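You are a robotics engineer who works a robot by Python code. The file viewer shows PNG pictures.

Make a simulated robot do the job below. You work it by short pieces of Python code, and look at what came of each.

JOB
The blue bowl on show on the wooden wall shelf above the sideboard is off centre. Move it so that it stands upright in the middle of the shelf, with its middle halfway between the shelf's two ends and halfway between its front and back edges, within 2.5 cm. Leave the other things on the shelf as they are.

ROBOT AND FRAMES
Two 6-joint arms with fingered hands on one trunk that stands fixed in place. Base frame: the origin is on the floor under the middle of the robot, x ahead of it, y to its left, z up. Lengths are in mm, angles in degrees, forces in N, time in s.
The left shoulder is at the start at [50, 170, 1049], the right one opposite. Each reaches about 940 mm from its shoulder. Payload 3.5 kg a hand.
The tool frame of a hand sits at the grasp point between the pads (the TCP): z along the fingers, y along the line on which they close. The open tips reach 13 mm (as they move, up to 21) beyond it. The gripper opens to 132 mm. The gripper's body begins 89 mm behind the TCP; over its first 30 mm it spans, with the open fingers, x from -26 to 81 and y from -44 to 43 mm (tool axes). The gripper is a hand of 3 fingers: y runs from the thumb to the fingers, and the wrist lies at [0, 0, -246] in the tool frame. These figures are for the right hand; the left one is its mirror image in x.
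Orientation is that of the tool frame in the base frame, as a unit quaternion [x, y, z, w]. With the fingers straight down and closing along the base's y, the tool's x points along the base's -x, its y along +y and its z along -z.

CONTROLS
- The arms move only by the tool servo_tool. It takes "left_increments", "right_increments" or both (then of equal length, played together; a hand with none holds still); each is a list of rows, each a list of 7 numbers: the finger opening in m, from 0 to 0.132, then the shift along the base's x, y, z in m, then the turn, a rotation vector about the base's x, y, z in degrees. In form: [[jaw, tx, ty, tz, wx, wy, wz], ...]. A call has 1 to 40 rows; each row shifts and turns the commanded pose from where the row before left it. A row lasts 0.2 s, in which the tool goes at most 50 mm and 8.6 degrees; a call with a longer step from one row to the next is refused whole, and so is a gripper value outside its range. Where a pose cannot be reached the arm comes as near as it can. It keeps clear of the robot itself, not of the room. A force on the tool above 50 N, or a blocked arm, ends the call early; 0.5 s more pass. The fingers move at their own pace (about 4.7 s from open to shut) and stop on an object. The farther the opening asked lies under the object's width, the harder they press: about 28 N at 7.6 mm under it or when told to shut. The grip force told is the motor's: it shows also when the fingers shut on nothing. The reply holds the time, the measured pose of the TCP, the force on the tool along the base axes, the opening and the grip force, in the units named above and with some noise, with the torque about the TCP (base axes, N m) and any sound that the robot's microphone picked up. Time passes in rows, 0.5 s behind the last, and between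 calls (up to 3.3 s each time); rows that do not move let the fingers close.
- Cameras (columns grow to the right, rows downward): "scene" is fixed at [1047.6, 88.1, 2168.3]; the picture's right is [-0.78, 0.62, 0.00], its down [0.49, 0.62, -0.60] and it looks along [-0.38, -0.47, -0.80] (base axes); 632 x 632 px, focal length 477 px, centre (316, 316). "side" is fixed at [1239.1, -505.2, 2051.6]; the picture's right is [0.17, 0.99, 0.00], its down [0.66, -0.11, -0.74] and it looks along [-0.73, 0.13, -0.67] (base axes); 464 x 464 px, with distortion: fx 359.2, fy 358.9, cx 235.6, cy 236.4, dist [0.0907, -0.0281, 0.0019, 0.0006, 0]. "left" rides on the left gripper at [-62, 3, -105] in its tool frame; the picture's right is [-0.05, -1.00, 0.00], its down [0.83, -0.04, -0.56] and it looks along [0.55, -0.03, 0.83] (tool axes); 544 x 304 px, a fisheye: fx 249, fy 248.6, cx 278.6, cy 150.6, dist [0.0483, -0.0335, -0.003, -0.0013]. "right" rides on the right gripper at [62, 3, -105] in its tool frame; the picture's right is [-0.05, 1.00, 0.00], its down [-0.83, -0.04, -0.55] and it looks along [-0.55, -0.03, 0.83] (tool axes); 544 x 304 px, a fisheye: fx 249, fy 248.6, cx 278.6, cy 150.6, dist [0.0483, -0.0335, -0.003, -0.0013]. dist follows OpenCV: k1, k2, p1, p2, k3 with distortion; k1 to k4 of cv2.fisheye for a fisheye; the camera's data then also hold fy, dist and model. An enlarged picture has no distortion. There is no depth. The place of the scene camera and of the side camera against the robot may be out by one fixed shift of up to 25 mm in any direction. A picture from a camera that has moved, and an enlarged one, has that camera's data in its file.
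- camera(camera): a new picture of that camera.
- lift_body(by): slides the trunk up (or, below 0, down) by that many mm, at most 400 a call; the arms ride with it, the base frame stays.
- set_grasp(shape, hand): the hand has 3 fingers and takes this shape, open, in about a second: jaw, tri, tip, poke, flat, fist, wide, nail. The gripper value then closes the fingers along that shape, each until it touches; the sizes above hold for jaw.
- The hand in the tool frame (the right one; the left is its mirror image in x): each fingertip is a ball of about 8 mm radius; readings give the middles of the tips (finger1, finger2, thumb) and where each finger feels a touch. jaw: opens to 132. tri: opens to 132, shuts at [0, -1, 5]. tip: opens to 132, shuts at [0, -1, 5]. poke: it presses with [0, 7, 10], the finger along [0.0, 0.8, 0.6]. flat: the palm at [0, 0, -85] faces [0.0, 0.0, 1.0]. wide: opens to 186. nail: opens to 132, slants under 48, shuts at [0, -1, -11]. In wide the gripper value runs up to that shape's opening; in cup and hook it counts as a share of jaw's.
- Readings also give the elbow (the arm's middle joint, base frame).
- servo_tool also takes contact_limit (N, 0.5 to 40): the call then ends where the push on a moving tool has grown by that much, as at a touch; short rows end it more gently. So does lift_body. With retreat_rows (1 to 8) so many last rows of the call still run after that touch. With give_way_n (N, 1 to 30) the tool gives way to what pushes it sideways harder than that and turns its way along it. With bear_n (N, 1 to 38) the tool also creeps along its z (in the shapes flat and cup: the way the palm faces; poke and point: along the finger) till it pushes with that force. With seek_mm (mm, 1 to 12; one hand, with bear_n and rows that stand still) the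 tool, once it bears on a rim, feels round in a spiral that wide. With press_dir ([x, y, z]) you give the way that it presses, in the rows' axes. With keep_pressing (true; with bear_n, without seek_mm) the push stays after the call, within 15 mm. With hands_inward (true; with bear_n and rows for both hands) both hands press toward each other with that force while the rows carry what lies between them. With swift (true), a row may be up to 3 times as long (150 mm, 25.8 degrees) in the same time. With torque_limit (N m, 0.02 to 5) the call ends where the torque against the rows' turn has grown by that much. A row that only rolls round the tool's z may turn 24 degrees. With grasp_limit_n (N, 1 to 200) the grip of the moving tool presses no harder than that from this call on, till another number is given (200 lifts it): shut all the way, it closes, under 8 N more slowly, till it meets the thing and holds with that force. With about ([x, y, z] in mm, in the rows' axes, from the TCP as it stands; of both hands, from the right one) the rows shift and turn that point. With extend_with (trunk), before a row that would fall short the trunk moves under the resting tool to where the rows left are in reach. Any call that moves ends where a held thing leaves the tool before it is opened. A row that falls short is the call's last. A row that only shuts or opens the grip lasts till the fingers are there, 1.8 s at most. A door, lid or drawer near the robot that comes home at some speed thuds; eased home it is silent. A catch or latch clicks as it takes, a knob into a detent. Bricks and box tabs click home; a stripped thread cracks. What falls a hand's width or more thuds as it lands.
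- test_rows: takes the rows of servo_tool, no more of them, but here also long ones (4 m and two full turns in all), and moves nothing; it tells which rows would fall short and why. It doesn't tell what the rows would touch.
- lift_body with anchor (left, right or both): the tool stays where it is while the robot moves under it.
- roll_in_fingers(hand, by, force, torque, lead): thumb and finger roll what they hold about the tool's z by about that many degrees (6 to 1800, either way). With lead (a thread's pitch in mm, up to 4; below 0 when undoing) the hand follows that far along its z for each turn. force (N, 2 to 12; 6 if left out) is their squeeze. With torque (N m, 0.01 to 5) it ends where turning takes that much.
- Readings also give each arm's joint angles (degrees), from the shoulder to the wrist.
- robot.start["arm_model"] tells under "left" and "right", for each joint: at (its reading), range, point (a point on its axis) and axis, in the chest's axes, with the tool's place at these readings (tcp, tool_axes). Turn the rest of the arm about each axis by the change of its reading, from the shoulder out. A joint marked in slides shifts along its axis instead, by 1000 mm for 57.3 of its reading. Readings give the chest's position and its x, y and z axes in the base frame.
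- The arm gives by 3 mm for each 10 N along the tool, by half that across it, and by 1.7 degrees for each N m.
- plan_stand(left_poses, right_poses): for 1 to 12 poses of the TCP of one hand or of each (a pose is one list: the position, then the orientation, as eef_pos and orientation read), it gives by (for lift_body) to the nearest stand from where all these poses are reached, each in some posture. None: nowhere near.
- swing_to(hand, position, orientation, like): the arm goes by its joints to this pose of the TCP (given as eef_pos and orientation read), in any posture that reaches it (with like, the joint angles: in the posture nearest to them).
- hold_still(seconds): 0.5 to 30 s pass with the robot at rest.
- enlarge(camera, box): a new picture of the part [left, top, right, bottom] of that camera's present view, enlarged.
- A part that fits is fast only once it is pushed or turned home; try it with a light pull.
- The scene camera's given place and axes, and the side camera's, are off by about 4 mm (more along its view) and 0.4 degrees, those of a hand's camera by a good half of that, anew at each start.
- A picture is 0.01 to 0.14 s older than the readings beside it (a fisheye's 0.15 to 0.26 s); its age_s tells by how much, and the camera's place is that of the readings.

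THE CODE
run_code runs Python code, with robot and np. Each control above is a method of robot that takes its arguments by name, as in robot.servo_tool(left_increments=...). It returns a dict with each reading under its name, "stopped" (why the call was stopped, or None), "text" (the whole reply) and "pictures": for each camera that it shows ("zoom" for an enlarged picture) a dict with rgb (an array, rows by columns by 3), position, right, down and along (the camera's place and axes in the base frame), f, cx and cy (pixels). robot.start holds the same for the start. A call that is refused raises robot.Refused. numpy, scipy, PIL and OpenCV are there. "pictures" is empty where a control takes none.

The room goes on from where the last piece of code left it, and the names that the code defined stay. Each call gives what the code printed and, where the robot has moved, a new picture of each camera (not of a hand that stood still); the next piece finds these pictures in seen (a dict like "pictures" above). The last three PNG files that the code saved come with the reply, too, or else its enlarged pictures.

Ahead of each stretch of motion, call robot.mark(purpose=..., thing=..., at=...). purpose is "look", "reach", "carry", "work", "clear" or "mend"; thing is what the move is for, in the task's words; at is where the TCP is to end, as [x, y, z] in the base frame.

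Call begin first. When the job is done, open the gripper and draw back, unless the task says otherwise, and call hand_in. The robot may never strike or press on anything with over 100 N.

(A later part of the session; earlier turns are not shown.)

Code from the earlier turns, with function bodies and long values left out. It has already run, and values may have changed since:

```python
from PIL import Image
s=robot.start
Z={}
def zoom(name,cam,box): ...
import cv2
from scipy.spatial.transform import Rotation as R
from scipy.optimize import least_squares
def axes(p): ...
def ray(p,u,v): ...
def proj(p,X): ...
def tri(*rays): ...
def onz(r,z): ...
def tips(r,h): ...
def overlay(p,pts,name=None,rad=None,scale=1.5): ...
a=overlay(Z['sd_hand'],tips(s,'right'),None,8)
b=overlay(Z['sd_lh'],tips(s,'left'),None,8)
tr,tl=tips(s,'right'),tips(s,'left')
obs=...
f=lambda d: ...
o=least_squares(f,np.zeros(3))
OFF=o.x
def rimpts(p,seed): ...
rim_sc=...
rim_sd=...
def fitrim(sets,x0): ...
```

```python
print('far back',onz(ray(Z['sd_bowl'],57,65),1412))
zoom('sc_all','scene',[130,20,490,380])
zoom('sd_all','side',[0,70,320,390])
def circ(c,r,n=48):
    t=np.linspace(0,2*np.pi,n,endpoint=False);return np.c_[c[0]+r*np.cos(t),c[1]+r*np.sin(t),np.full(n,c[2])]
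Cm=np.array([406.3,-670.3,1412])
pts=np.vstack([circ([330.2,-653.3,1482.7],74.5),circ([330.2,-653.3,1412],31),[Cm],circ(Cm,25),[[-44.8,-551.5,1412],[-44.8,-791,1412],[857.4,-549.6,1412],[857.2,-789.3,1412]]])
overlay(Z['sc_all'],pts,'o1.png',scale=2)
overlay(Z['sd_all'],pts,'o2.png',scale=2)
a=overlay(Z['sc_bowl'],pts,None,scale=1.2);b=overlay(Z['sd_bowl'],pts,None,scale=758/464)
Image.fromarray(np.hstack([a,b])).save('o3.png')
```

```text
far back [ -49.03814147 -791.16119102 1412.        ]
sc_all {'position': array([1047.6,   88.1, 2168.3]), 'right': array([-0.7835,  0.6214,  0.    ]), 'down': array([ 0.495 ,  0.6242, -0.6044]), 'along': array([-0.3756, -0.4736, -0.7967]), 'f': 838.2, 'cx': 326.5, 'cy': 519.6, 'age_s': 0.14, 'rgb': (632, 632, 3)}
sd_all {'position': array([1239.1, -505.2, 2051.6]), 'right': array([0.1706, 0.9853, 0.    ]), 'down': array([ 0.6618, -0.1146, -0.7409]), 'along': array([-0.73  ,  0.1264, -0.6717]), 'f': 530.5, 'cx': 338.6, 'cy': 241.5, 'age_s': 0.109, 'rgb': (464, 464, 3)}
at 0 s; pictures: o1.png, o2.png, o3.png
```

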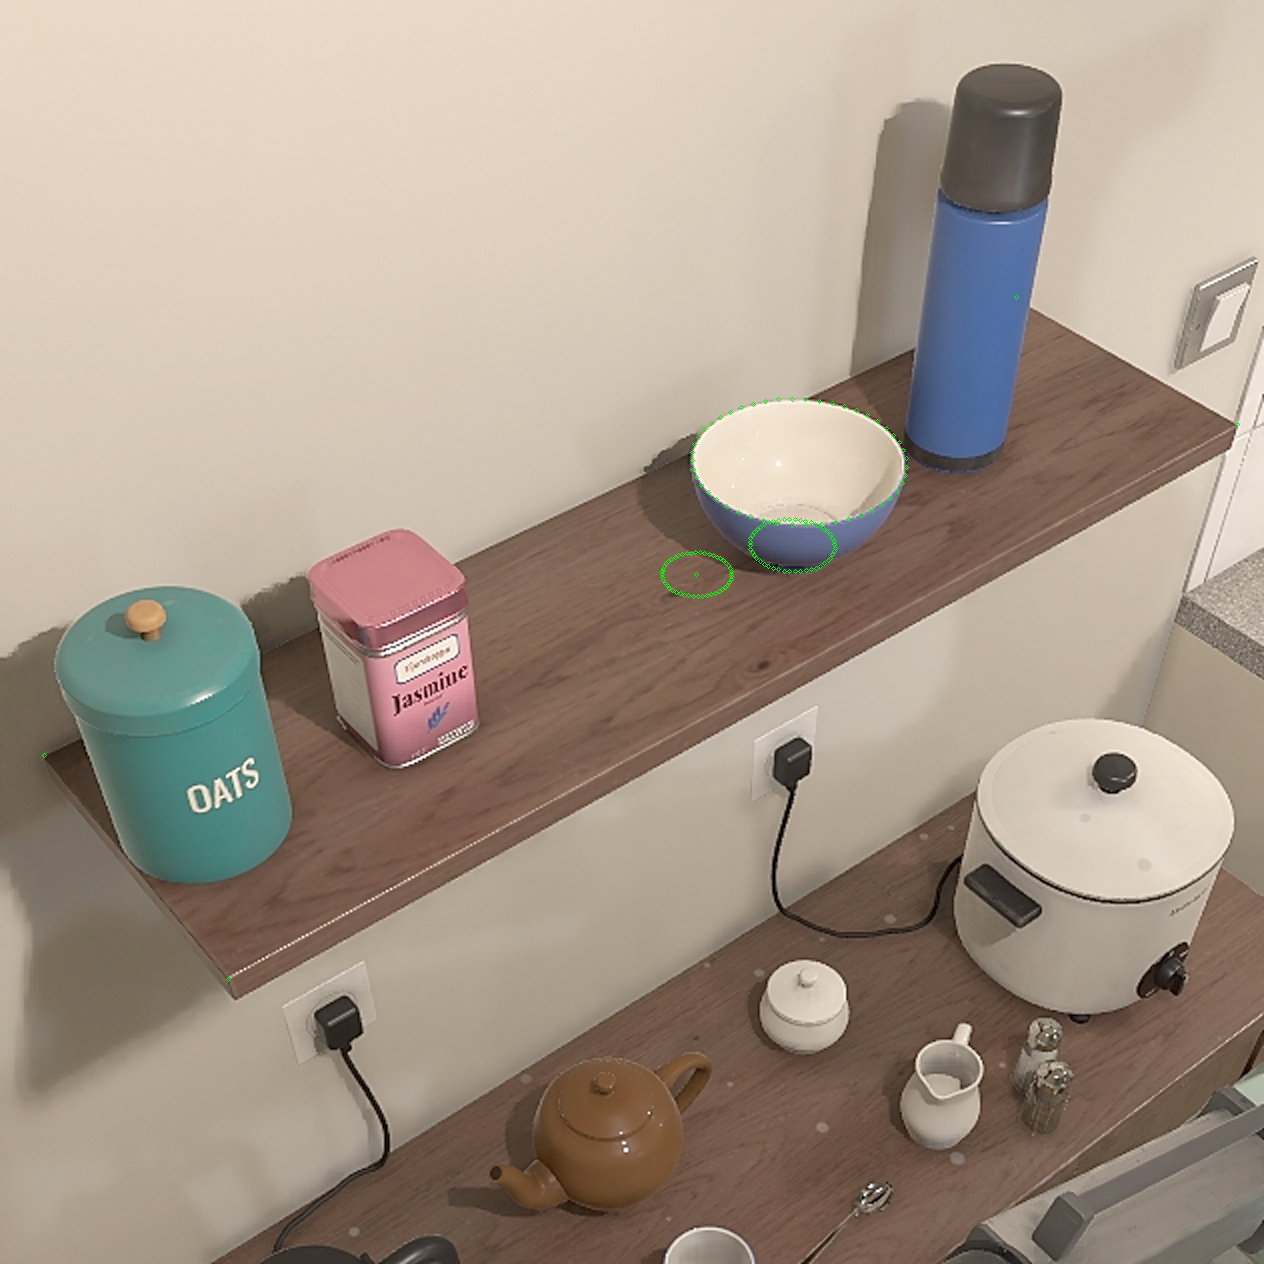

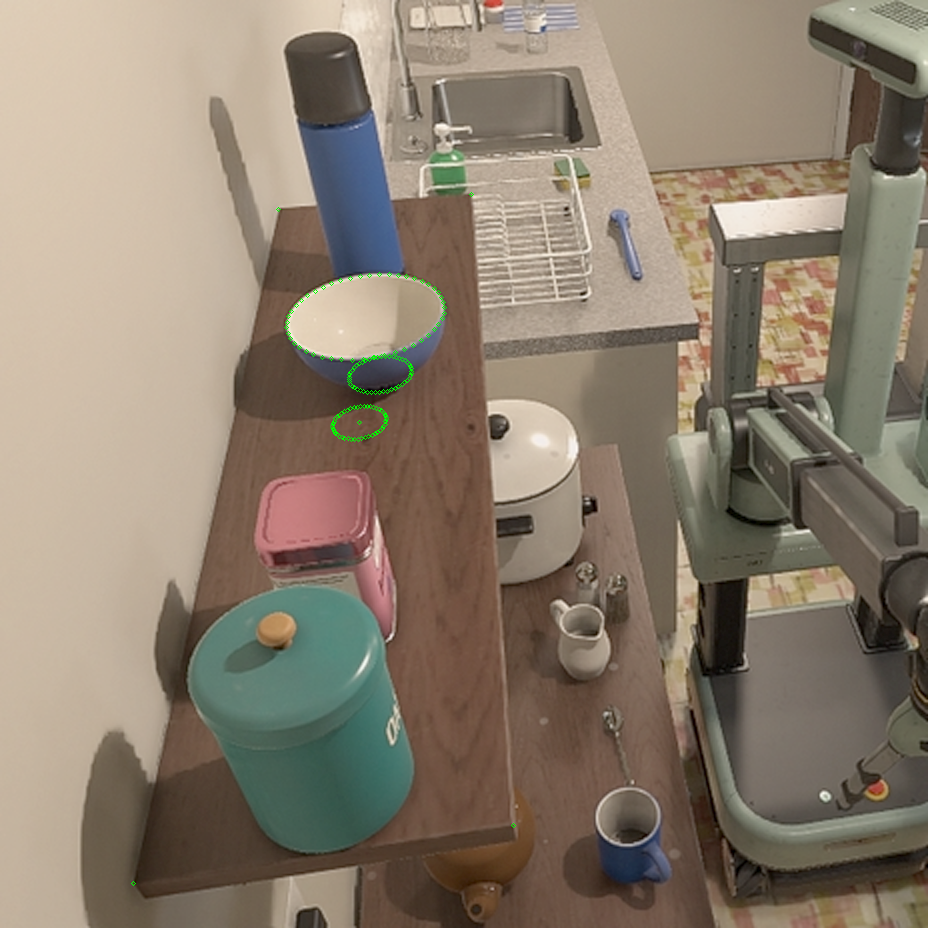

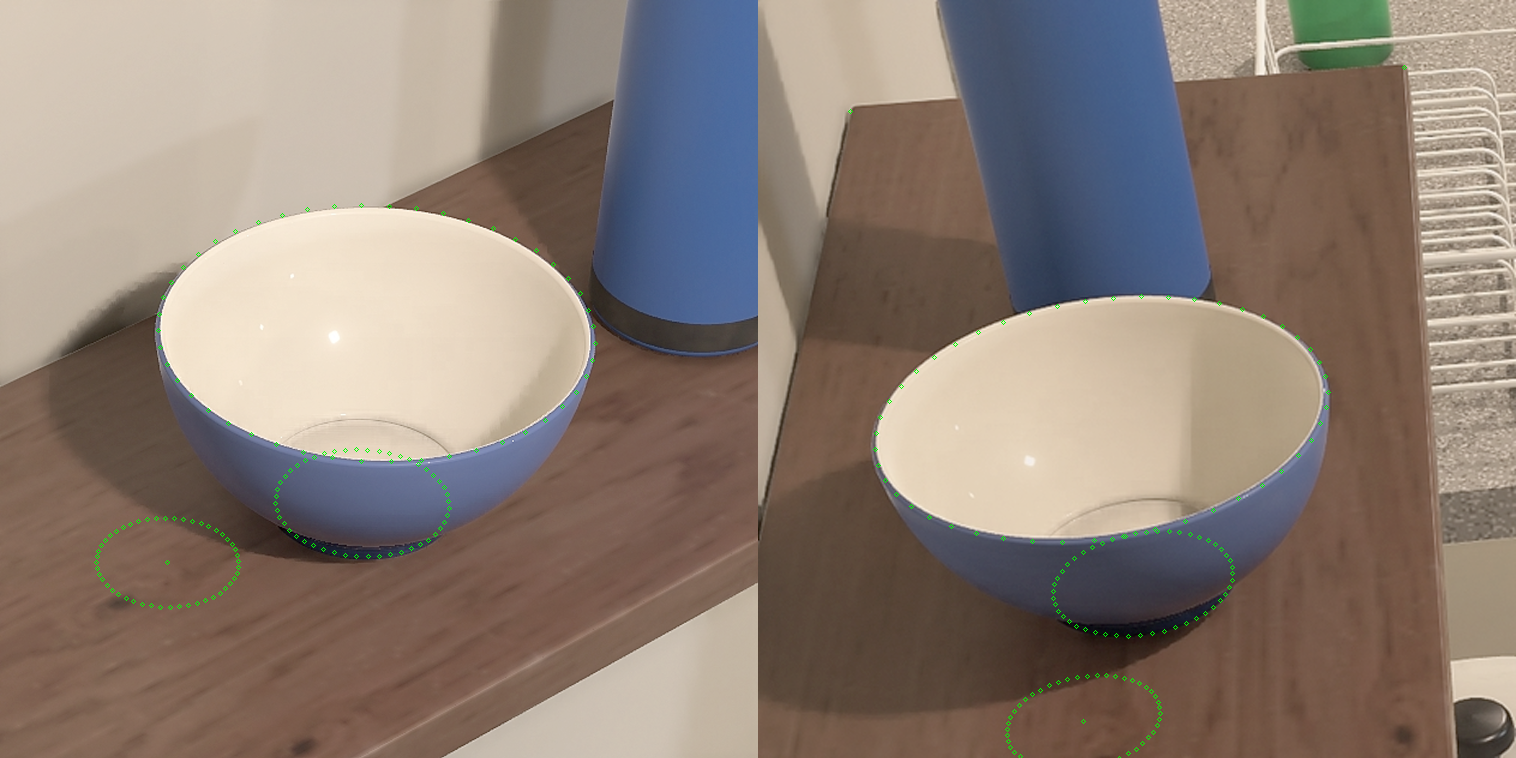

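```python
Pl=np.array(s['left_eef_pos'])
for nm,a,b in [('k1',(103,194),(178,323)),('k2',(51,175),(135,362))]:
    X,e=tri(ray(Z['sc_lh'],*a),ray(Z['sd_lh'],*b)); print(nm,(X-OFF-Pl).round(1),e)
def onx(r,x):
    o,d=r; return o+d*(x-o[0])/d[0]
for uv in [(240,258),(168,310),(126,348),(105,375)]:
    print((onx(ray(Z['sd_lh'],*uv),Pl[0]+OFF[0])-OFF-Pl).round(1))
# flask base
fb=[onz(ray(Z['sc_far'],u,v),1413) for u,v in [(0,423),(30,438),(70,446),(110,441),(140,427),(153,405)]]+[onz(ray(Z['sc_bowl'],u,v),1413) for u,v in [(494,262),(510,277)]]
fb=np.array(fb);o=least_squares(lambda x:np.hypot(fb[:,0]-x[0],fb[:,1]-x[1])-x[2],[170,-680,40]);print('flask',o.x)
print('flask top',tri(ray(Z['sc_all'],1009/2,88/2),ray(Z['sd_all'],321/2,48/2)))
print('tin top',tri(ray(Z['sc_all'],387/2,576/2),ray(Z['sd_all'],316/2,509/2)))
print('tin far corner',tri(ray(Z['sc_all'],464/2,577/2),ray(Z['sd_all'],366/2,475/2)))
print('oats knob',tri(ray(Z['sc_all'],146/2,614/2),ray(Z['sd_all'],276/2,628/2)))
# bowl profile from silhouette
sil=[(131,290),(139,330),(155,365),(180,398),(210,424),(250,446),(300,455),(350,449),(400,428),(440,398),(470,362),(488,320)]
B=np.array([330.2,-653.3])
for dz in [0,5,10,15,20,25,30,40,50,60]:
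    print(dz,round(min(np.hypot(*(onz(ray(Z['sc_bowl'],u,v),1482.7-dz)[:2]-B)) for u,v in sil),1))
zoom('lthumb','side',[390,300,440,350]);
```

```text
k1 [  9.7 -58.4  49.9] [0.3, 0.3]
k2 [  9.1 -71.9  18.5] [0.3, 0.3]
[  0.  -31.9  86.6]
[  0.  -58.1  48.2]
[  0.  -71.4  17.4]
[  0.  -75.6  -6.5]
flask [ 149.79929848 -671.31179733   39.40565645]
flask top (array([ 155.1, -666.5, 1675.5]), [0.6, 0.6])
tin top (array([ 655.1, -665.6, 1530.4]), [0.6, 0.6])
tin far corner (array([ 621.7, -632.9, 1530.9]), [2.6, 2.6])
oats knob (array([ 804.6, -666.9, 1575.3]), [0.5, 0.5])
0 75.6
5 74.3
10 73.4
15 73.3
20 71.3
25 69.6
30 66.6
40 60.1
50 51.3
60 39.5
lthumb {'position': array([1239.1, -505.2, 2051.6]), 'right': array([0.1706, 0.9853, 0.    ]), 'down': array([ 0.6618, -0.1146, -0.7409]), 'along': array([-0.73  ,  0.1264, -0.6717]), 'f': 3392.6, 'cx': -1418.1, 'cy': -582.5, 'age_s': 0.109, 'rgb': (464, 464, 3)}
at 0 s; pictures: lthumb.png
```

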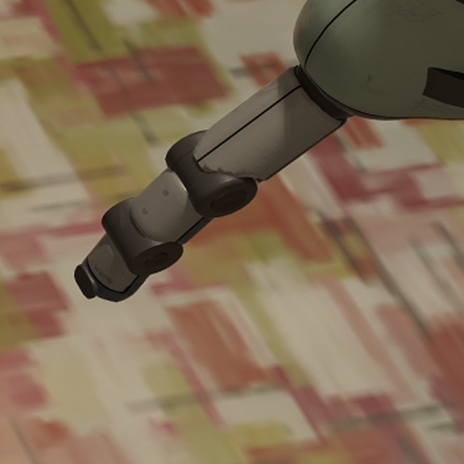

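```python
OFF=np.array([6.0,13.0,-4.3])
BOWL=np.array([330.2,-653.3,1482.7])-OFF
GOAL=np.array([405.5,-670.4,1482.7])-OFF
print(BOWL,GOAL)
R0=R.from_quat([0,1,0,0])
def ori(az,a): return R.from_euler('z',az,degrees=True)*R.from_euler('y',-(90-a),degrees=True)*R0
def ik(P,Rm,zs=1224.):
    z=Rm.as_matrix()[:,2]; W=np.array(P)-246.3*z; d=W-np.array([51.5,-170.7,zs]);L=np.linalg.norm(d)
    return np.round([-np.degrees(np.arctan2(d[1],d[0])),90+np.degrees(np.arcsin(d[2]/L)),L,np.degrees(np.arccos(d@z/L))],1)
for az,a in [(-75,55),(-75,58),(-70,58),(-80,55)]:
    Q=ori(az,a);h=np.array([np.cos(np.radians(az)),np.sin(np.radians(az)),0])
    G=BOWL+8*h+[0,0,-14];E=GOAL+8*h+[0,0,-14]
    print(az,a,[list(ik(p,Q)) for p in [G,G+[0,0,35],E,E+[0,0,20]]])
az,a=-75,57;Q=ori(az,a);h=np.array([np.cos(np.radians(az)),np.sin(np.radians(az)),0])
G=BOWL+8*h+[0,0,-14];E=GOAL+8*h+[0,0,-14]
r=robot.plan_stand(right_poses=[list(map(float,p))+list(map(float,Q.as_quat())) for p in [G,G+[0,0,30],E,E+[0,0,18]]]);print(r['text'])
```

```text
[ 324.2 -666.3 1487. ] [ 399.5 -683.4 1487. ]
-75 55 [[np.float64(57.0), np.float64(135.9), np.float64(628.1), np.float64(102.0)], [np.float64(57.0), np.float64(138.0), np.float64(653.7), np.float64(104.1)], [np.float64(50.8), np.float64(132.3), np.float64(670.0), np.float64(99.4)], [np.float64(50.8), np.float64(133.5), np.float64(683.6), np.float64(100.7)]]
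-75 58 [[np.float64(57.4), np.float64(135.6), np.float64(640.3), np.float64(104.7)], [np.float64(57.4), np.float64(137.8), np.float64(665.8), np.float64(106.7)], [np.float64(51.3), np.float64(132.2), np.float64(682.1), np.float64(102.1)], [np.float64(51.3), np.float64(133.4), np.float64(695.6), np.float64(103.3)]]
-70 58 [[np.float64(58.8), np.float64(135.8), np.float64(638.5), np.float64(104.2)], [np.float64(58.8), np.float64(137.9), np.float64(664.0), np.float64(106.3)], [np.float64(52.4), np.float64(132.4), np.float64(679.3), np.float64(101.5)], [np.float64(52.4), np.float64(133.6), np.float64(692.9), np.float64(102.7)]]
-80 55 [[np.float64(55.6), np.float64(135.6), np.float64(631.0), np.float64(102.7)], [np.float64(55.6), np.float64(137.7), np.float64(656.5), np.float64(104.8)], [np.float64(49.6), np.float64(132.0), np.float64(674.0), np.float64(100.4)], [np.float64(49.6), np.float64(133.2), np.float64(687.5), np.float64(101.6)]]
by: None
at 0 s; pictures: scene, side
```

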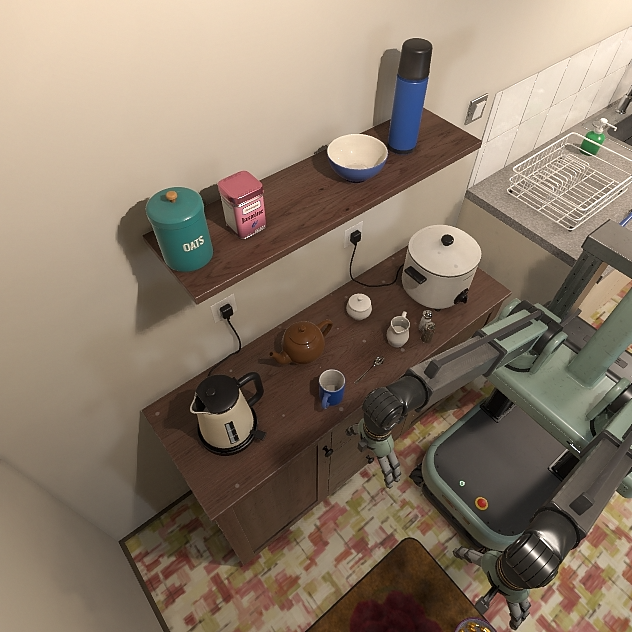

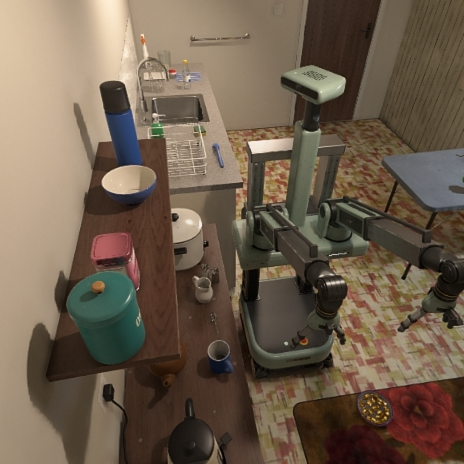

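```python
def ps(pl,Q):
    return robot.plan_stand(right_poses=[list(map(float,p))+list(map(float,Q.as_quat())) for p in pl])['text']
for az_,a_ in [(-75,57),(-75,52),(-85,52),(-90,48)]:
    Q_=ori(az_,a_)
    print(az_,a_)
    for nm,p in [('G',G),('G+15',G+[0,0,15]),('G+30',G+[0,0,30]),('E',E),('E+18',E+[0,0,18]),('E+35',E+[0,0,35])]:
        print('  ',nm,ps([p],Q_),ik(p,Q_).tolist())
```

```text
-75 57
   G by: None [57.3, 135.7, 636.3, 103.8]
   G+15 by: None [57.3, 136.7, 647.1, 104.7]
   G+30 by: None [57.3, 137.5, 658.1, 105.6]
   E by: None [51.1, 132.2, 678.1, 101.2]
   E+18 by: None [51.1, 133.3, 690.3, 102.3]
   E+35 by: None [51.1, 134.3, 702.0, 103.3]
-75 52
   G by: None [56.6, 136.0, 615.7, 99.3]
   G+15 by: None [56.6, 137.0, 626.6, 100.2]
   G+30 by: None [56.6, 137.9, 637.7, 101.1]
   E by: None [50.3, 132.3, 657.9, 96.7]
   E+18 by: None [50.3, 133.5, 670.1, 97.8]
   E+35 by: None [50.3, 134.5, 681.9, 98.8]
-85 52
   G by: None [53.4, 135.3, 623.6, 101.0]
   G+15 by: None [53.4, 136.2, 634.3, 101.9]
   G+30 by: None [53.4, 137.2, 645.2, 102.8]
   E by: None [47.6, 131.6, 668.0, 99.0]
   E+18 by: None [47.6, 132.7, 680.1, 100.1]
   E+35 by: None [47.6, 133.7, 691.7, 101.0]
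-90 48
   G by: None [50.9, 134.7, 613.8, 98.9]
   G+15 by: None [50.9, 135.7, 624.4, 99.7]
   G+30 by: None [50.9, 136.7, 635.3, 100.6]
   E by: None [45.5, 130.9, 660.1, 97.2]
   E+18 by: None [45.5, 132.0, 672.0, 98.3]
   E+35 by: None [45.5, 133.1, 683.5, 99.2]
at 0 s; pictures: scene, side
```

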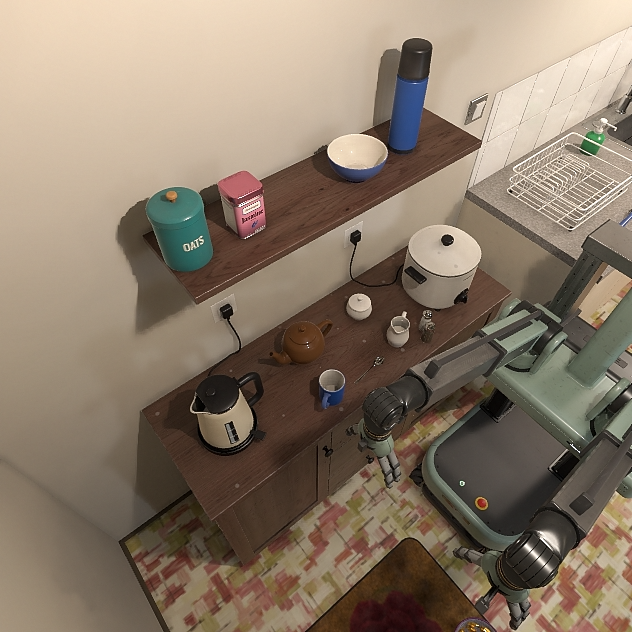

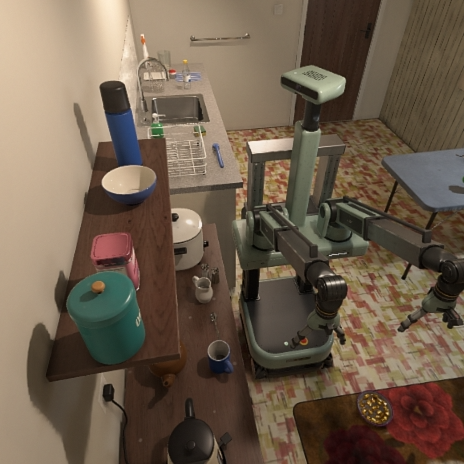

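```python
for dz in [-176,-150,-120,-90,-60,-30]:
    print(dz,ps([G+[0,0,dz]],Q),ps([E+[0,0,dz]],Q))
P0=np.array(s['right_eef_pos'])
def row(j,Pa,Qa,Pb,Qb): return [float(j)]+list(map(float,(np.array(Pb)-Pa)/1000))+list(map(float,(Qb*Qa.inv()).as_rotvec(degrees=True)))
d=np.array([0,0,-176.])
r=robot.test_rows(right_increments=[row(.132,P0,R0,E+d,Q),row(.132,E,Q,G,Q)]);print(r['text'])
r=robot.test_rows(right_increments=[row(.132,P0,R0,E,Q)]);print(r['text'])
```

```text
-176 by: 100.0 by: 100.0
-150 by: 100.0 by: 100.0
-120 by: 100.0 by: 100.0
-90 by: 100.0 by: None
-60 by: 100.0 by: None
-30 by: None by: None
every row is in reach
right fingertips at the last pose, as now bent (base frame): [[395.0, -647.0, 1287.0], [401.0, -667.0, 1300.0], [254.0, -695.0, 1295.0]]
right hand would fall short: row 1 (row 1: joint 5 at its end (1 is at the shoulder); short by 605.0 mm and 69.0 degrees; the last pose is in reach with the trunk moved by 150.0 mm; with extend_with the robot looks for a place from which the rows are in reach)
right fingertips at the last pose, as now bent (base frame): [[471.0, -664.0, 1463.0], [476.0, -684.0, 1476.0], [329.0, -712.0, 1471.0]]
at 0 s; pictures: scene, side
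```

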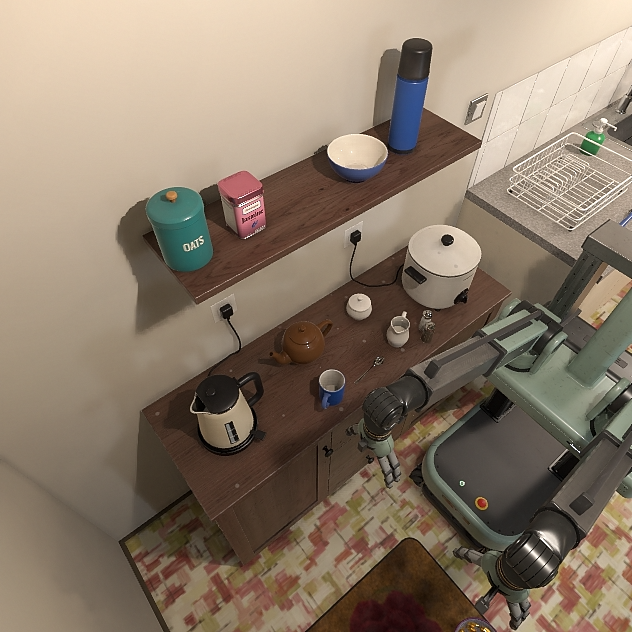

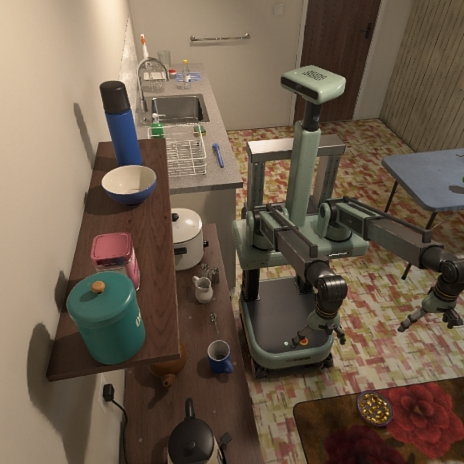

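```python
def sm(t): t=np.clip(t,0,1); return t*t*(3-2*t)
PRE=G+[0,0,27]
def approach(Ps,zs,n=28):
    q0=ik(Ps,R0,zs);q1=ik(PRE,Q,zs);out=[]
    for t in np.linspace(0,1,400):
        yaw=q0[0]+(q1[0]-q0[0])*sm(0.12+0.88*t)-(q1[0]-q0[0])*sm(0.12)*(1-t)**3
        k=1-(1-min(t/0.7,1))**2
        e=q0[1]+(q1[1]-q0[1])*k-90
        L=q0[2]+(q1[2]-q0[2])*t**6
        Qt=ori(az*yaw/q1[0],90+(a-90)*k)
        W=np.array([51.5,-170.7,zs])+L*np.array([np.cos(np.radians(e))*np.cos(np.radians(yaw)),-np.cos(np.radians(e))*np.sin(np.radians(yaw)),np.sin(np.radians(e))])
        out.append((W+246.3*Qt.as_matrix()[:,2],Qt))
    S=np.r_[0,np.cumsum(np.linalg.norm(np.diff([p for p,_ in out],axis=0),axis=1))]
    idx=[min(399,int(np.searchsorted(S,S[-1]*sm(i/n)))) for i in range(1,n+1)]
    pl=[out[i] for i in idx];pl[-1]=(PRE,Q);return pl
def rows_of(Ps,Qs,pl,jaw):
    rs=[];jaw=np.broadcast_to(jaw,len(pl))
    for (p,q),j in zip(pl,jaw):
        rs.append(row(j,Ps,Qs,p,q));Ps,Qs=np.array(p),q
    return rs
pl=approach(P0+[0,0,175],1224)
rs=rows_of(P0+[0,0,175],R0,pl,.132)
for (p,q),r_ in zip(pl,rs): print(p.round(0),ik(p,q).tolist(),round(np.linalg.norm(r_[1:4])*1000),round(np.linalg.norm(r_[4:]),1),'thumb',(p+q.apply([0,-102,-13])).round(0))
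print(robot.test_rows(right_increments=rs+rows_of(PRE,Q,[(G,Q),(G+[0,0,18],Q),(E+[0,0,18],Q),(E,Q)],.132))['text'])
```

```text
[ 683. -173. 1258.] [0.2, 114.0, 688.9, 113.6] 5 0.5 thumb [ 682. -275. 1271.]
[ 683. -177. 1266.] [0.6, 114.7, 688.9, 113.3] 9 1.1 thumb [ 682. -279. 1279.]
[ 684. -185. 1277.] [1.2, 115.7, 688.9, 112.9] 13 1.6 thumb [ 681. -287. 1290.]
[ 685. -195. 1291.] [2.2, 117.0, 688.9, 112.4] 18 2.2 thumb [ 678. -297. 1304.]
[ 684. -208. 1307.] [3.3, 118.4, 688.9, 111.9] 20 2.4 thumb [ 675. -309. 1319.]
[ 683. -224. 1325.] [4.8, 120.0, 688.9, 111.2] 25 3.0 thumb [ 670. -325. 1338.]
[ 681. -246. 1346.] [6.6, 121.8, 688.9, 110.5] 30 3.5 thumb [ 663. -346. 1359.]
[ 676. -269. 1366.] [8.7, 123.6, 688.9, 109.8] 31 3.6 thumb [ 653. -368. 1378.]
[ 669. -296. 1387.] [11.1, 125.5, 688.9, 109.1] 36 4.2 thumb [ 640. -394. 1400.]
[ 661. -324. 1406.] [13.6, 127.1, 688.9, 108.5] 34 3.9 thumb [ 626. -419. 1418.]
[ 649. -355. 1426.] [16.5, 128.8, 688.9, 107.8] 39 4.5 thumb [ 607. -448. 1438.]
[ 634. -387. 1444.] [19.5, 130.4, 688.9, 107.3] 39 4.5 thumb [ 586. -477. 1456.]
[ 617. -419. 1460.] [22.5, 131.8, 688.8, 106.8] 39 4.5 thumb [ 562. -505. 1472.]
[ 598. -450. 1474.] [25.6, 133.0, 688.8, 106.3] 39 4.4 thumb [ 537. -532. 1486.]
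[ 576. -482. 1487.] [29.0, 134.2, 688.7, 105.9] 41 4.6 thumb [ 509. -559. 1499.]
[ 553. -512. 1498.] [32.3, 135.1, 688.5, 105.6] 40 4.5 thumb [ 480. -583. 1510.]
[ 528. -540. 1507.] [35.5, 135.9, 688.2, 105.4] 38 4.4 thumb [ 450. -606. 1519.]
[ 503. -566. 1514.] [38.6, 136.6, 687.8, 105.2] 37 4.2 thumb [ 420. -626. 1525.]
[ 477. -591. 1519.] [41.8, 137.0, 687.1, 105.1] 37 4.2 thumb [ 389. -644. 1530.]
[ 451. -613. 1522.] [44.8, 137.3, 686.2, 105.1] 34 4.0 thumb [ 360. -660. 1533.]
[ 426. -632. 1522.] [47.6, 137.4, 684.9, 105.1] 31 3.6 thumb [ 333. -673. 1532.]
[ 402. -649. 1520.] [50.3, 137.4, 682.9, 105.2] 29 3.5 thumb [ 306. -684. 1531.]
[ 380. -661. 1518.] [52.6, 137.4, 680.3, 105.3] 26 3.0 thumb [ 282. -692. 1529.]
[ 361. -670. 1516.] [54.5, 137.4, 676.7, 105.3] 21 2.5 thumb [ 262. -696. 1526.]
[ 345. -676. 1512.] [55.9, 137.4, 672.0, 105.4] 17 1.9 thumb [ 246. -699. 1523.]
[ 333. -677. 1507.] [56.9, 137.4, 665.4, 105.4] 13 1.3 thumb [ 233. -698. 1518.]
[ 327. -675. 1502.] [57.3, 137.4, 658.3, 105.4] 8 0.5 thumb [ 227. -695. 1513.]
[ 326. -674. 1500.] [57.3, 137.4, 655.9, 105.4] 2 0.0 thumb [ 226. -694. 1511.]
every row is in reach
right fingertips at the last pose, as now bent (base frame): [[471.0, -665.0, 1288.0], [476.0, -684.0, 1301.0], [329.0, -712.0, 1296.0]]
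at 0 s; pictures: scene, side
```

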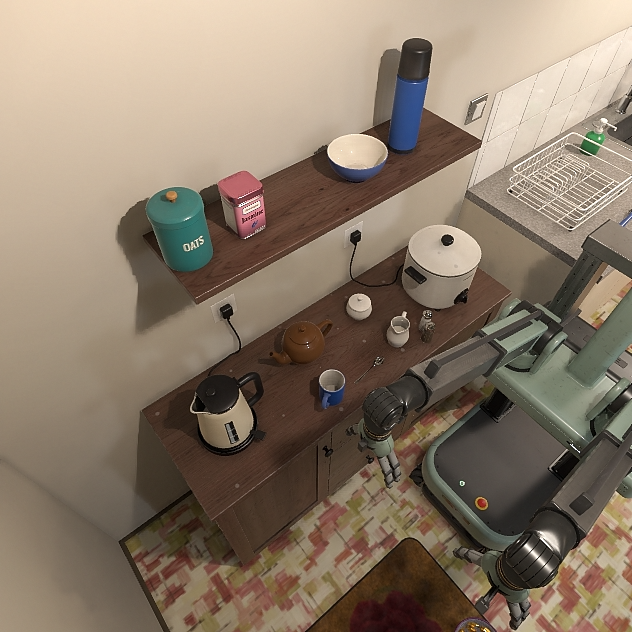

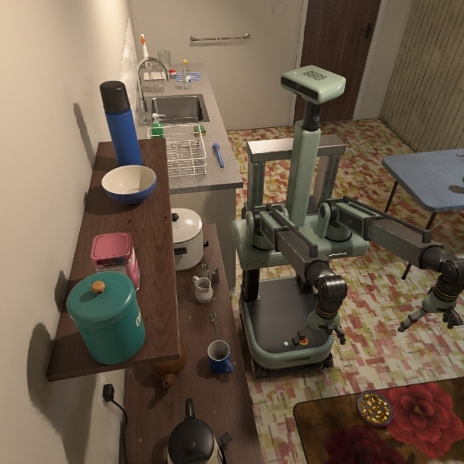

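```python
robot.mark(purpose='reach',thing='the blue bowl',at=[float(round(v)) for v in G])
r=robot.lift_body(by=175);print(r['text'])
r=robot.set_grasp(shape='wide',hand='right');print(r['text'])
Pc=np.array(r['right_eef_pos']);Qc=R.from_quat(r['right_orientation'])
pl=approach(Pc,r['chest position'][2]+0.7);rs=rows_of(Pc,R0,pl,.184)
print(robot.test_rows(right_increments=rs+rows_of(PRE,Q,[(G,Q),(G+[0,0,18],Q),(E+[0,0,18],Q),(E,Q)],.184))['text'])
zoom('sd_hand2','side',[290,225,410,345]);
```

```text
clock: 2.7
left_eef_pos: [682.9, 170.2, 1260.2]
left_orientation: [0.0, 1.0, 0.0, 0.0]
left_ft_force: [-0.1, 0.3, 0.2]
left_ft_torque: [0.01, -0.03, 0.01]
left_finger_gap: 131.9
left_grip_force: 0.0
left_shape: jaw
left_fingertips: [[-12.0, 74.7, 4.5], [12.2, 74.4, 5.0], [-0.4, -75.2, 4.4]]
left_joint angles: [0.0, 114.2, 0.0, 15.6, -0.1, -114.2, 90.0]
left_elbow: [589.0, 169.2, 1470.5]
right_eef_pos: [682.9, -169.4, 1253.9]
right_orientation: [0.0, 1.0, 0.0, -0.001]
right_ft_force: [0.5, 0.5, -1.2]
right_ft_torque: [0.02, 0.0, -0.01]
right_finger_gap: 131.8
right_grip_force: 0.1
right_shape: jaw
right_fingertips: [[11.2, 74.0, 4.7], [-11.6, 73.9, 5.1], [-0.3, -74.8, 4.1]]
right_joint angles: [0.0, 113.7, 0.0, 15.5, 0.0, -113.7, -90.0]
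right_elbow: [590.1, -170.5, 1459.3]
trunk travel left (down, up): [-709.0, 1.0]
chest position: [0.3, -0.4, 1222.8]
chest axes: [[1.0, 0.0, -0.0004], [0.0, 1.0, 0.0], [0.0004, 0.0, 1.0]]
clock: 3.6
left_eef_pos: [682.9, 170.2, 1260.7]
left_orientation: [0.0, 1.0, 0.0, 0.0]
left_ft_force: [-1.0, -0.3, -0.7]
left_ft_torque: [0.02, 0.02, -0.01]
left_finger_gap: 131.9
left_grip_force: 0.1
left_shape: jaw
left_fingertips: [[-12.0, 74.7, 4.5], [12.2, 74.4, 5.0], [-0.4, -75.2, 4.4]]
left_joint angles: [0.0, 114.2, 0.0, 15.7, 0.0, -114.2, 90.0]
left_elbow: [589.0, 169.2, 1470.5]
right_eef_pos: [682.9, -169.4, 1254.4]
right_orientation: [0.0, 1.0, 0.0, 0.0]
right_ft_force: [-0.4, -0.8, 0.0]
right_ft_torque: [-0.03, 0.0, -0.04]
right_finger_gap: 185.8
right_grip_force: 0.1
right_shape: wide
right_fingertips: [[12.1, 102.2, -12.1], [-12.4, 102.4, -12.2], [0.1, -101.0, -14.6]]
right_joint angles: [0.0, 113.7, 0.0, 15.5, 0.0, -113.7, -90.0]
right_elbow: [590.1, -170.5, 1459.3]
trunk travel left (down, up): [-709.0, 1.0]
chest position: [0.3, -0.4, 1222.8]
chest axes: [[1.0, 0.0, -0.0004], [0.0, 1.0, 0.0], [0.0004, 0.0, 1.0]]
every row is in reach
right fingertips at the last pose, as now bent (base frame): [[495.0, -649.0, 1477.0], [500.0, -669.0, 1490.0], [301.0, -710.0, 1486.0]]
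sd_hand2 {'position': array([1239.1, -505.2, 2051.6]), 'right': array([0.1706, 0.9853, 0.    ]), 'down': array([ 0.6618, -0.1146, -0.7409]), 'along': array([-0.73  ,  0.1264, -0.6717]), 'f': 1402.1, 'cx': -206.8, 'cy': 44.5, 'age_s': 0.139, 'rgb': (464, 464, 3)}
at 4 s; pictures: scene, right, left, side, sd_hand2.png
```

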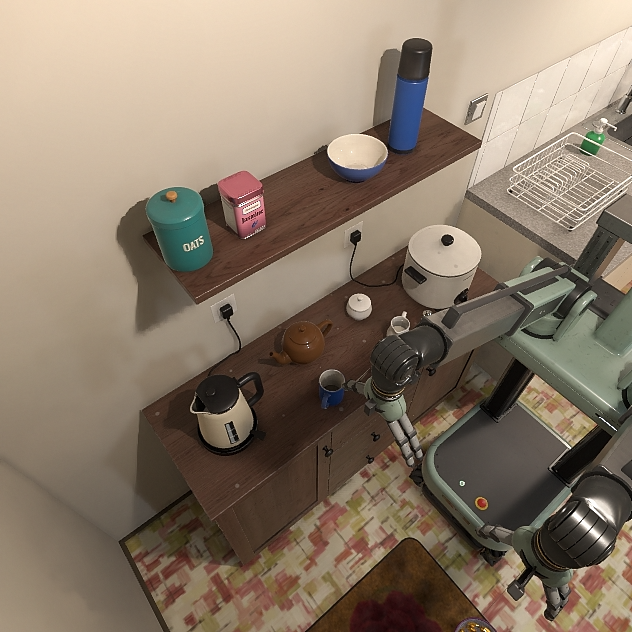

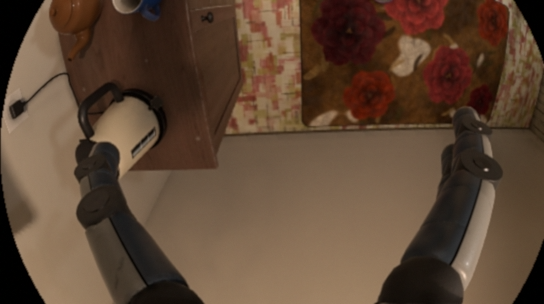

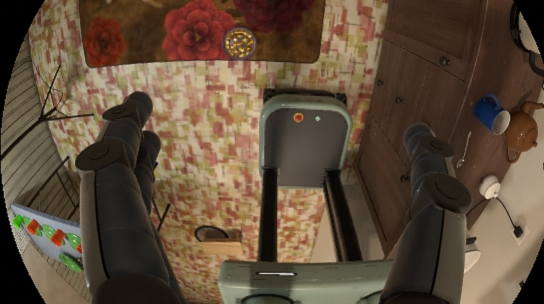

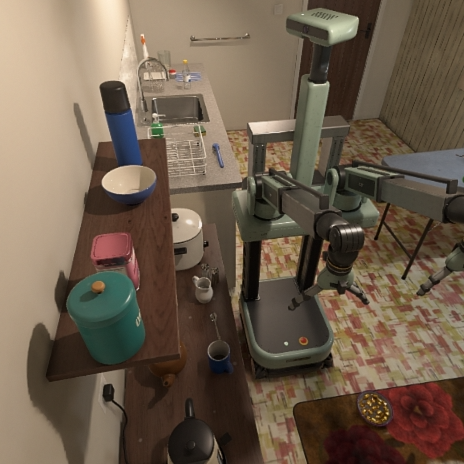

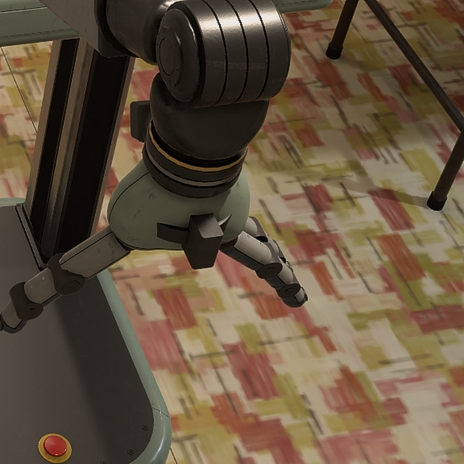

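```python
def show(r):
    print('\n'.join(l for l in r['text'].split('\n') if not l.startswith('left_')));print('stopped',r['stopped'])
rs=rows_of(Pc,R0,pl,.180)
r=robot.servo_tool(right_increments=rs);show(r)
zoom('a1','scene',[285,85,435,235]);zoom('a2','side',[80,110,200,230]);
overlay(Z['a1'],tips(r,'right')+OFF,'a1.png',8);overlay(Z['a2'],tips(r,'right')+OFF,'a2.png',8,2);
print(tips(r,'right'))
```

```text
clock: 10.3
right_eef_pos: [325.9, -675.1, 1501.0]
right_orientation: [0.582, 0.762, -0.174, 0.225]
right_ft_force: [-1.2, -0.3, -0.6]
right_ft_torque: [-0.01, -0.02, -0.01]
right_finger_gap: 180.4
right_grip_force: 0.0
right_shape: wide
right_fingertips: [[11.7, 99.0, -11.8], [-11.6, 98.7, -11.2], [-0.2, -98.9, -13.0]]
right_joint angles: [57.2, 137.4, 0.0, 13.6, -10.0, -105.4, -77.8]
right_elbow: [253.4, -488.5, 1637.0]
right joints allow a turn about the tool's z of: [250.0, -90.0]
trunk travel left (down, up): [-709.0, 1.0]
chest position: [-0.2, -0.9, 1222.8]
chest axes: [[1.0, 0.0, 0.0], [0.0, 1.0, 0.0004], [0.0, -0.0004, 1.0]]
stopped None
a1 {'position': array([1047.6,   88.1, 2168.3]), 'right': array([-0.7835,  0.6214,  0.    ]), 'down': array([ 0.495 ,  0.6242, -0.6044]), 'along': array([-0.3756, -0.4736, -0.7967]), 'f': 2011.6, 'cx': 130.6, 'cy': 973.3, 'age_s': 0.121, 'rgb': (632, 632, 3)}
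a2 {'position': array([1239.1, -505.2, 2051.6]), 'right': array([0.1706, 0.9853, 0.    ]), 'down': array([ 0.6618, -0.1146, -0.7409]), 'along': array([-0.73  ,  0.1264, -0.6717]), 'f': 1401.3, 'cx': 600.0, 'cy': 488.8, 'age_s': 0.124, 'rgb': (464, 464, 3)}
[[ 417.18829955 -633.46565624 1504.18712806]
 [ 422.14420871 -652.69737361 1516.39040678]
 [ 228.68072898 -694.34297334 1512.3301068 ]]
at 10 s; pictures: scene, right, side, a1.png, a2.png
```

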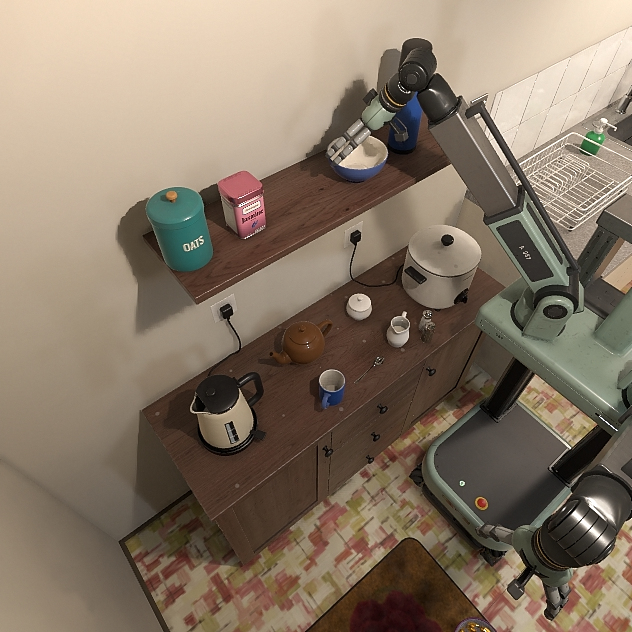

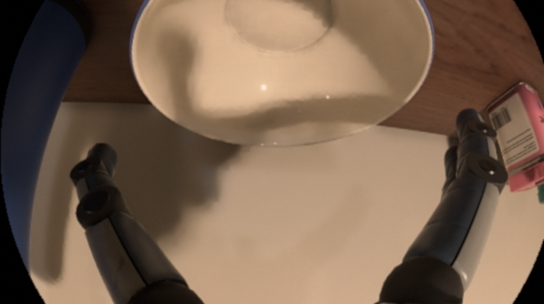

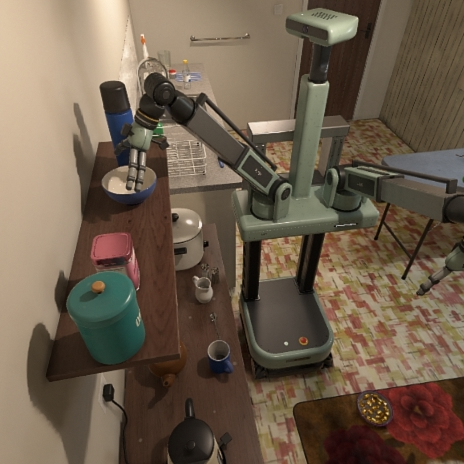

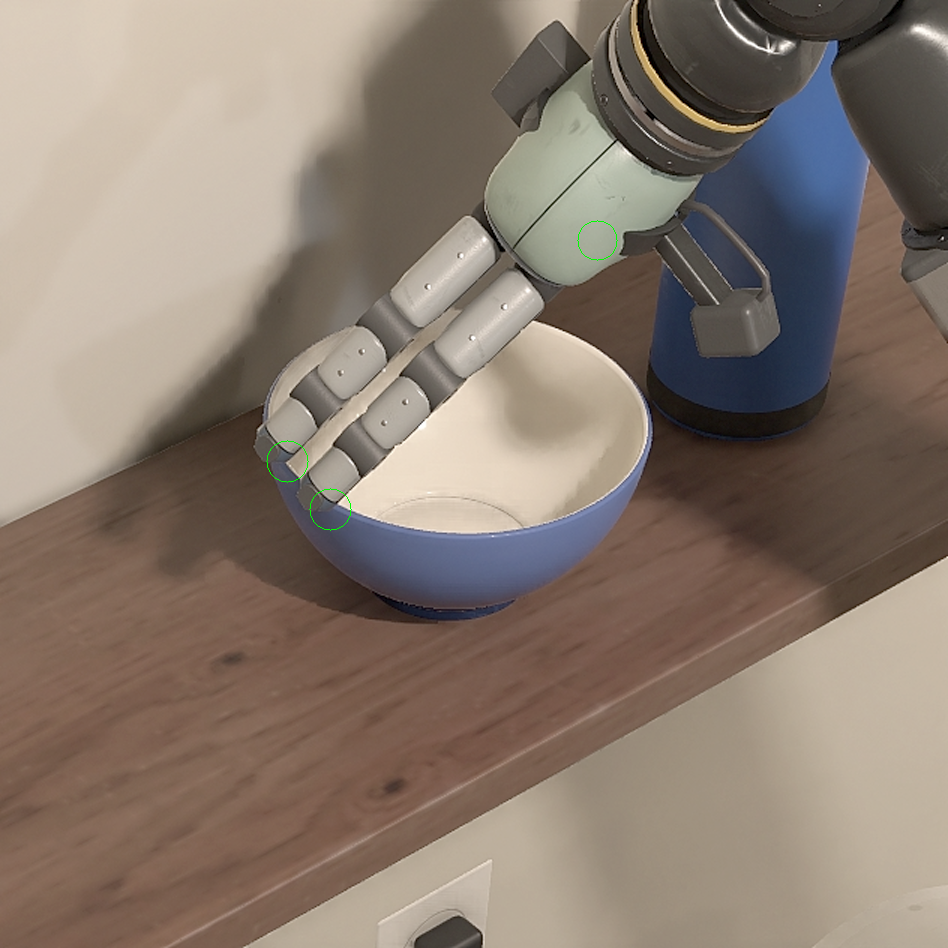

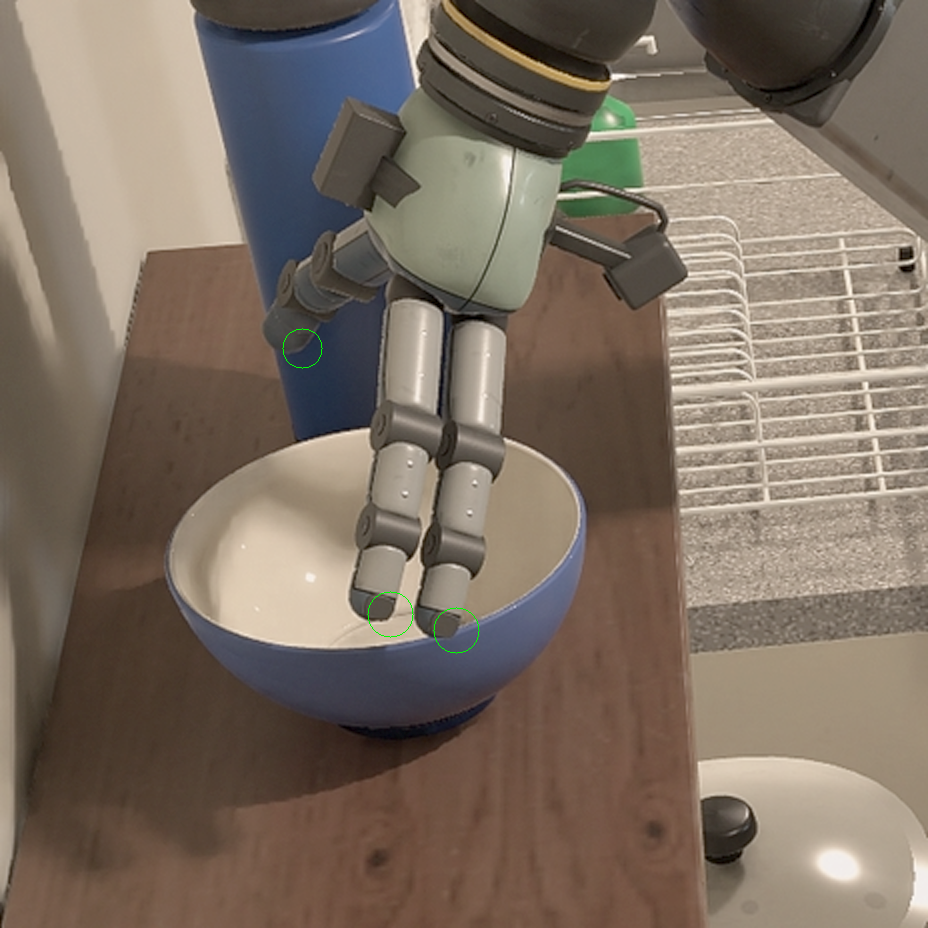

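```python
rA=r;t=tips(r,'right')
obs=[('a1',t[1],np.array((277,437))/1.5),('a1',t[0],np.array((321,485))/1.5),('a2',t[1],np.array((373,594))/2),('a2',t[0],np.array((439,611))/2),('a2',t[2],np.array((286,329))/2)]
o=least_squares(lambda d:np.concatenate([proj(Z[n],X+d)[0]-uv for n,X,uv in obs]),OFF);print(o.x,o.fun.round(1))
OFF2=o.x;B2=np.array([330.2,-653.3,1482.7])-OFF2;print(B2)
hp=robot.camera(camera='right')['pictures']['right'];print({k:v for k,v in hp.items() if k!='rgb'})
overlay(hp,np.vstack([circ(B2,74.8,72),t,[np.array([x,-790.3,1412])-OFF2 for x in range(200,620,20)]]),'h.png',None,3);
```

```text
[7.61085306 9.32111    4.78792265] [ 0.3 -0.8 -0.1 -0.2  0.1  0.6  0.2  0.3  0.2  0.2]
[ 322.58914694 -662.62111    1477.91207735]
{'position': array([ 301.5, -569.1, 1554.5]), 'right': array([0.9754, 0.2192, 0.0263]), 'down': array([ 0.0634, -0.3917,  0.9179]), 'along': array([ 0.2115, -0.8936, -0.396 ]), 'f': 249.0, 'cx': 278.6, 'cy': 150.6, 'fy': 248.6, 'dist': array([ 0.0483, -0.0335, -0.003 , -0.0013]), 'model': 'fisheye', 'age_s': 0.171}
at 10 s; pictures: h.png
```

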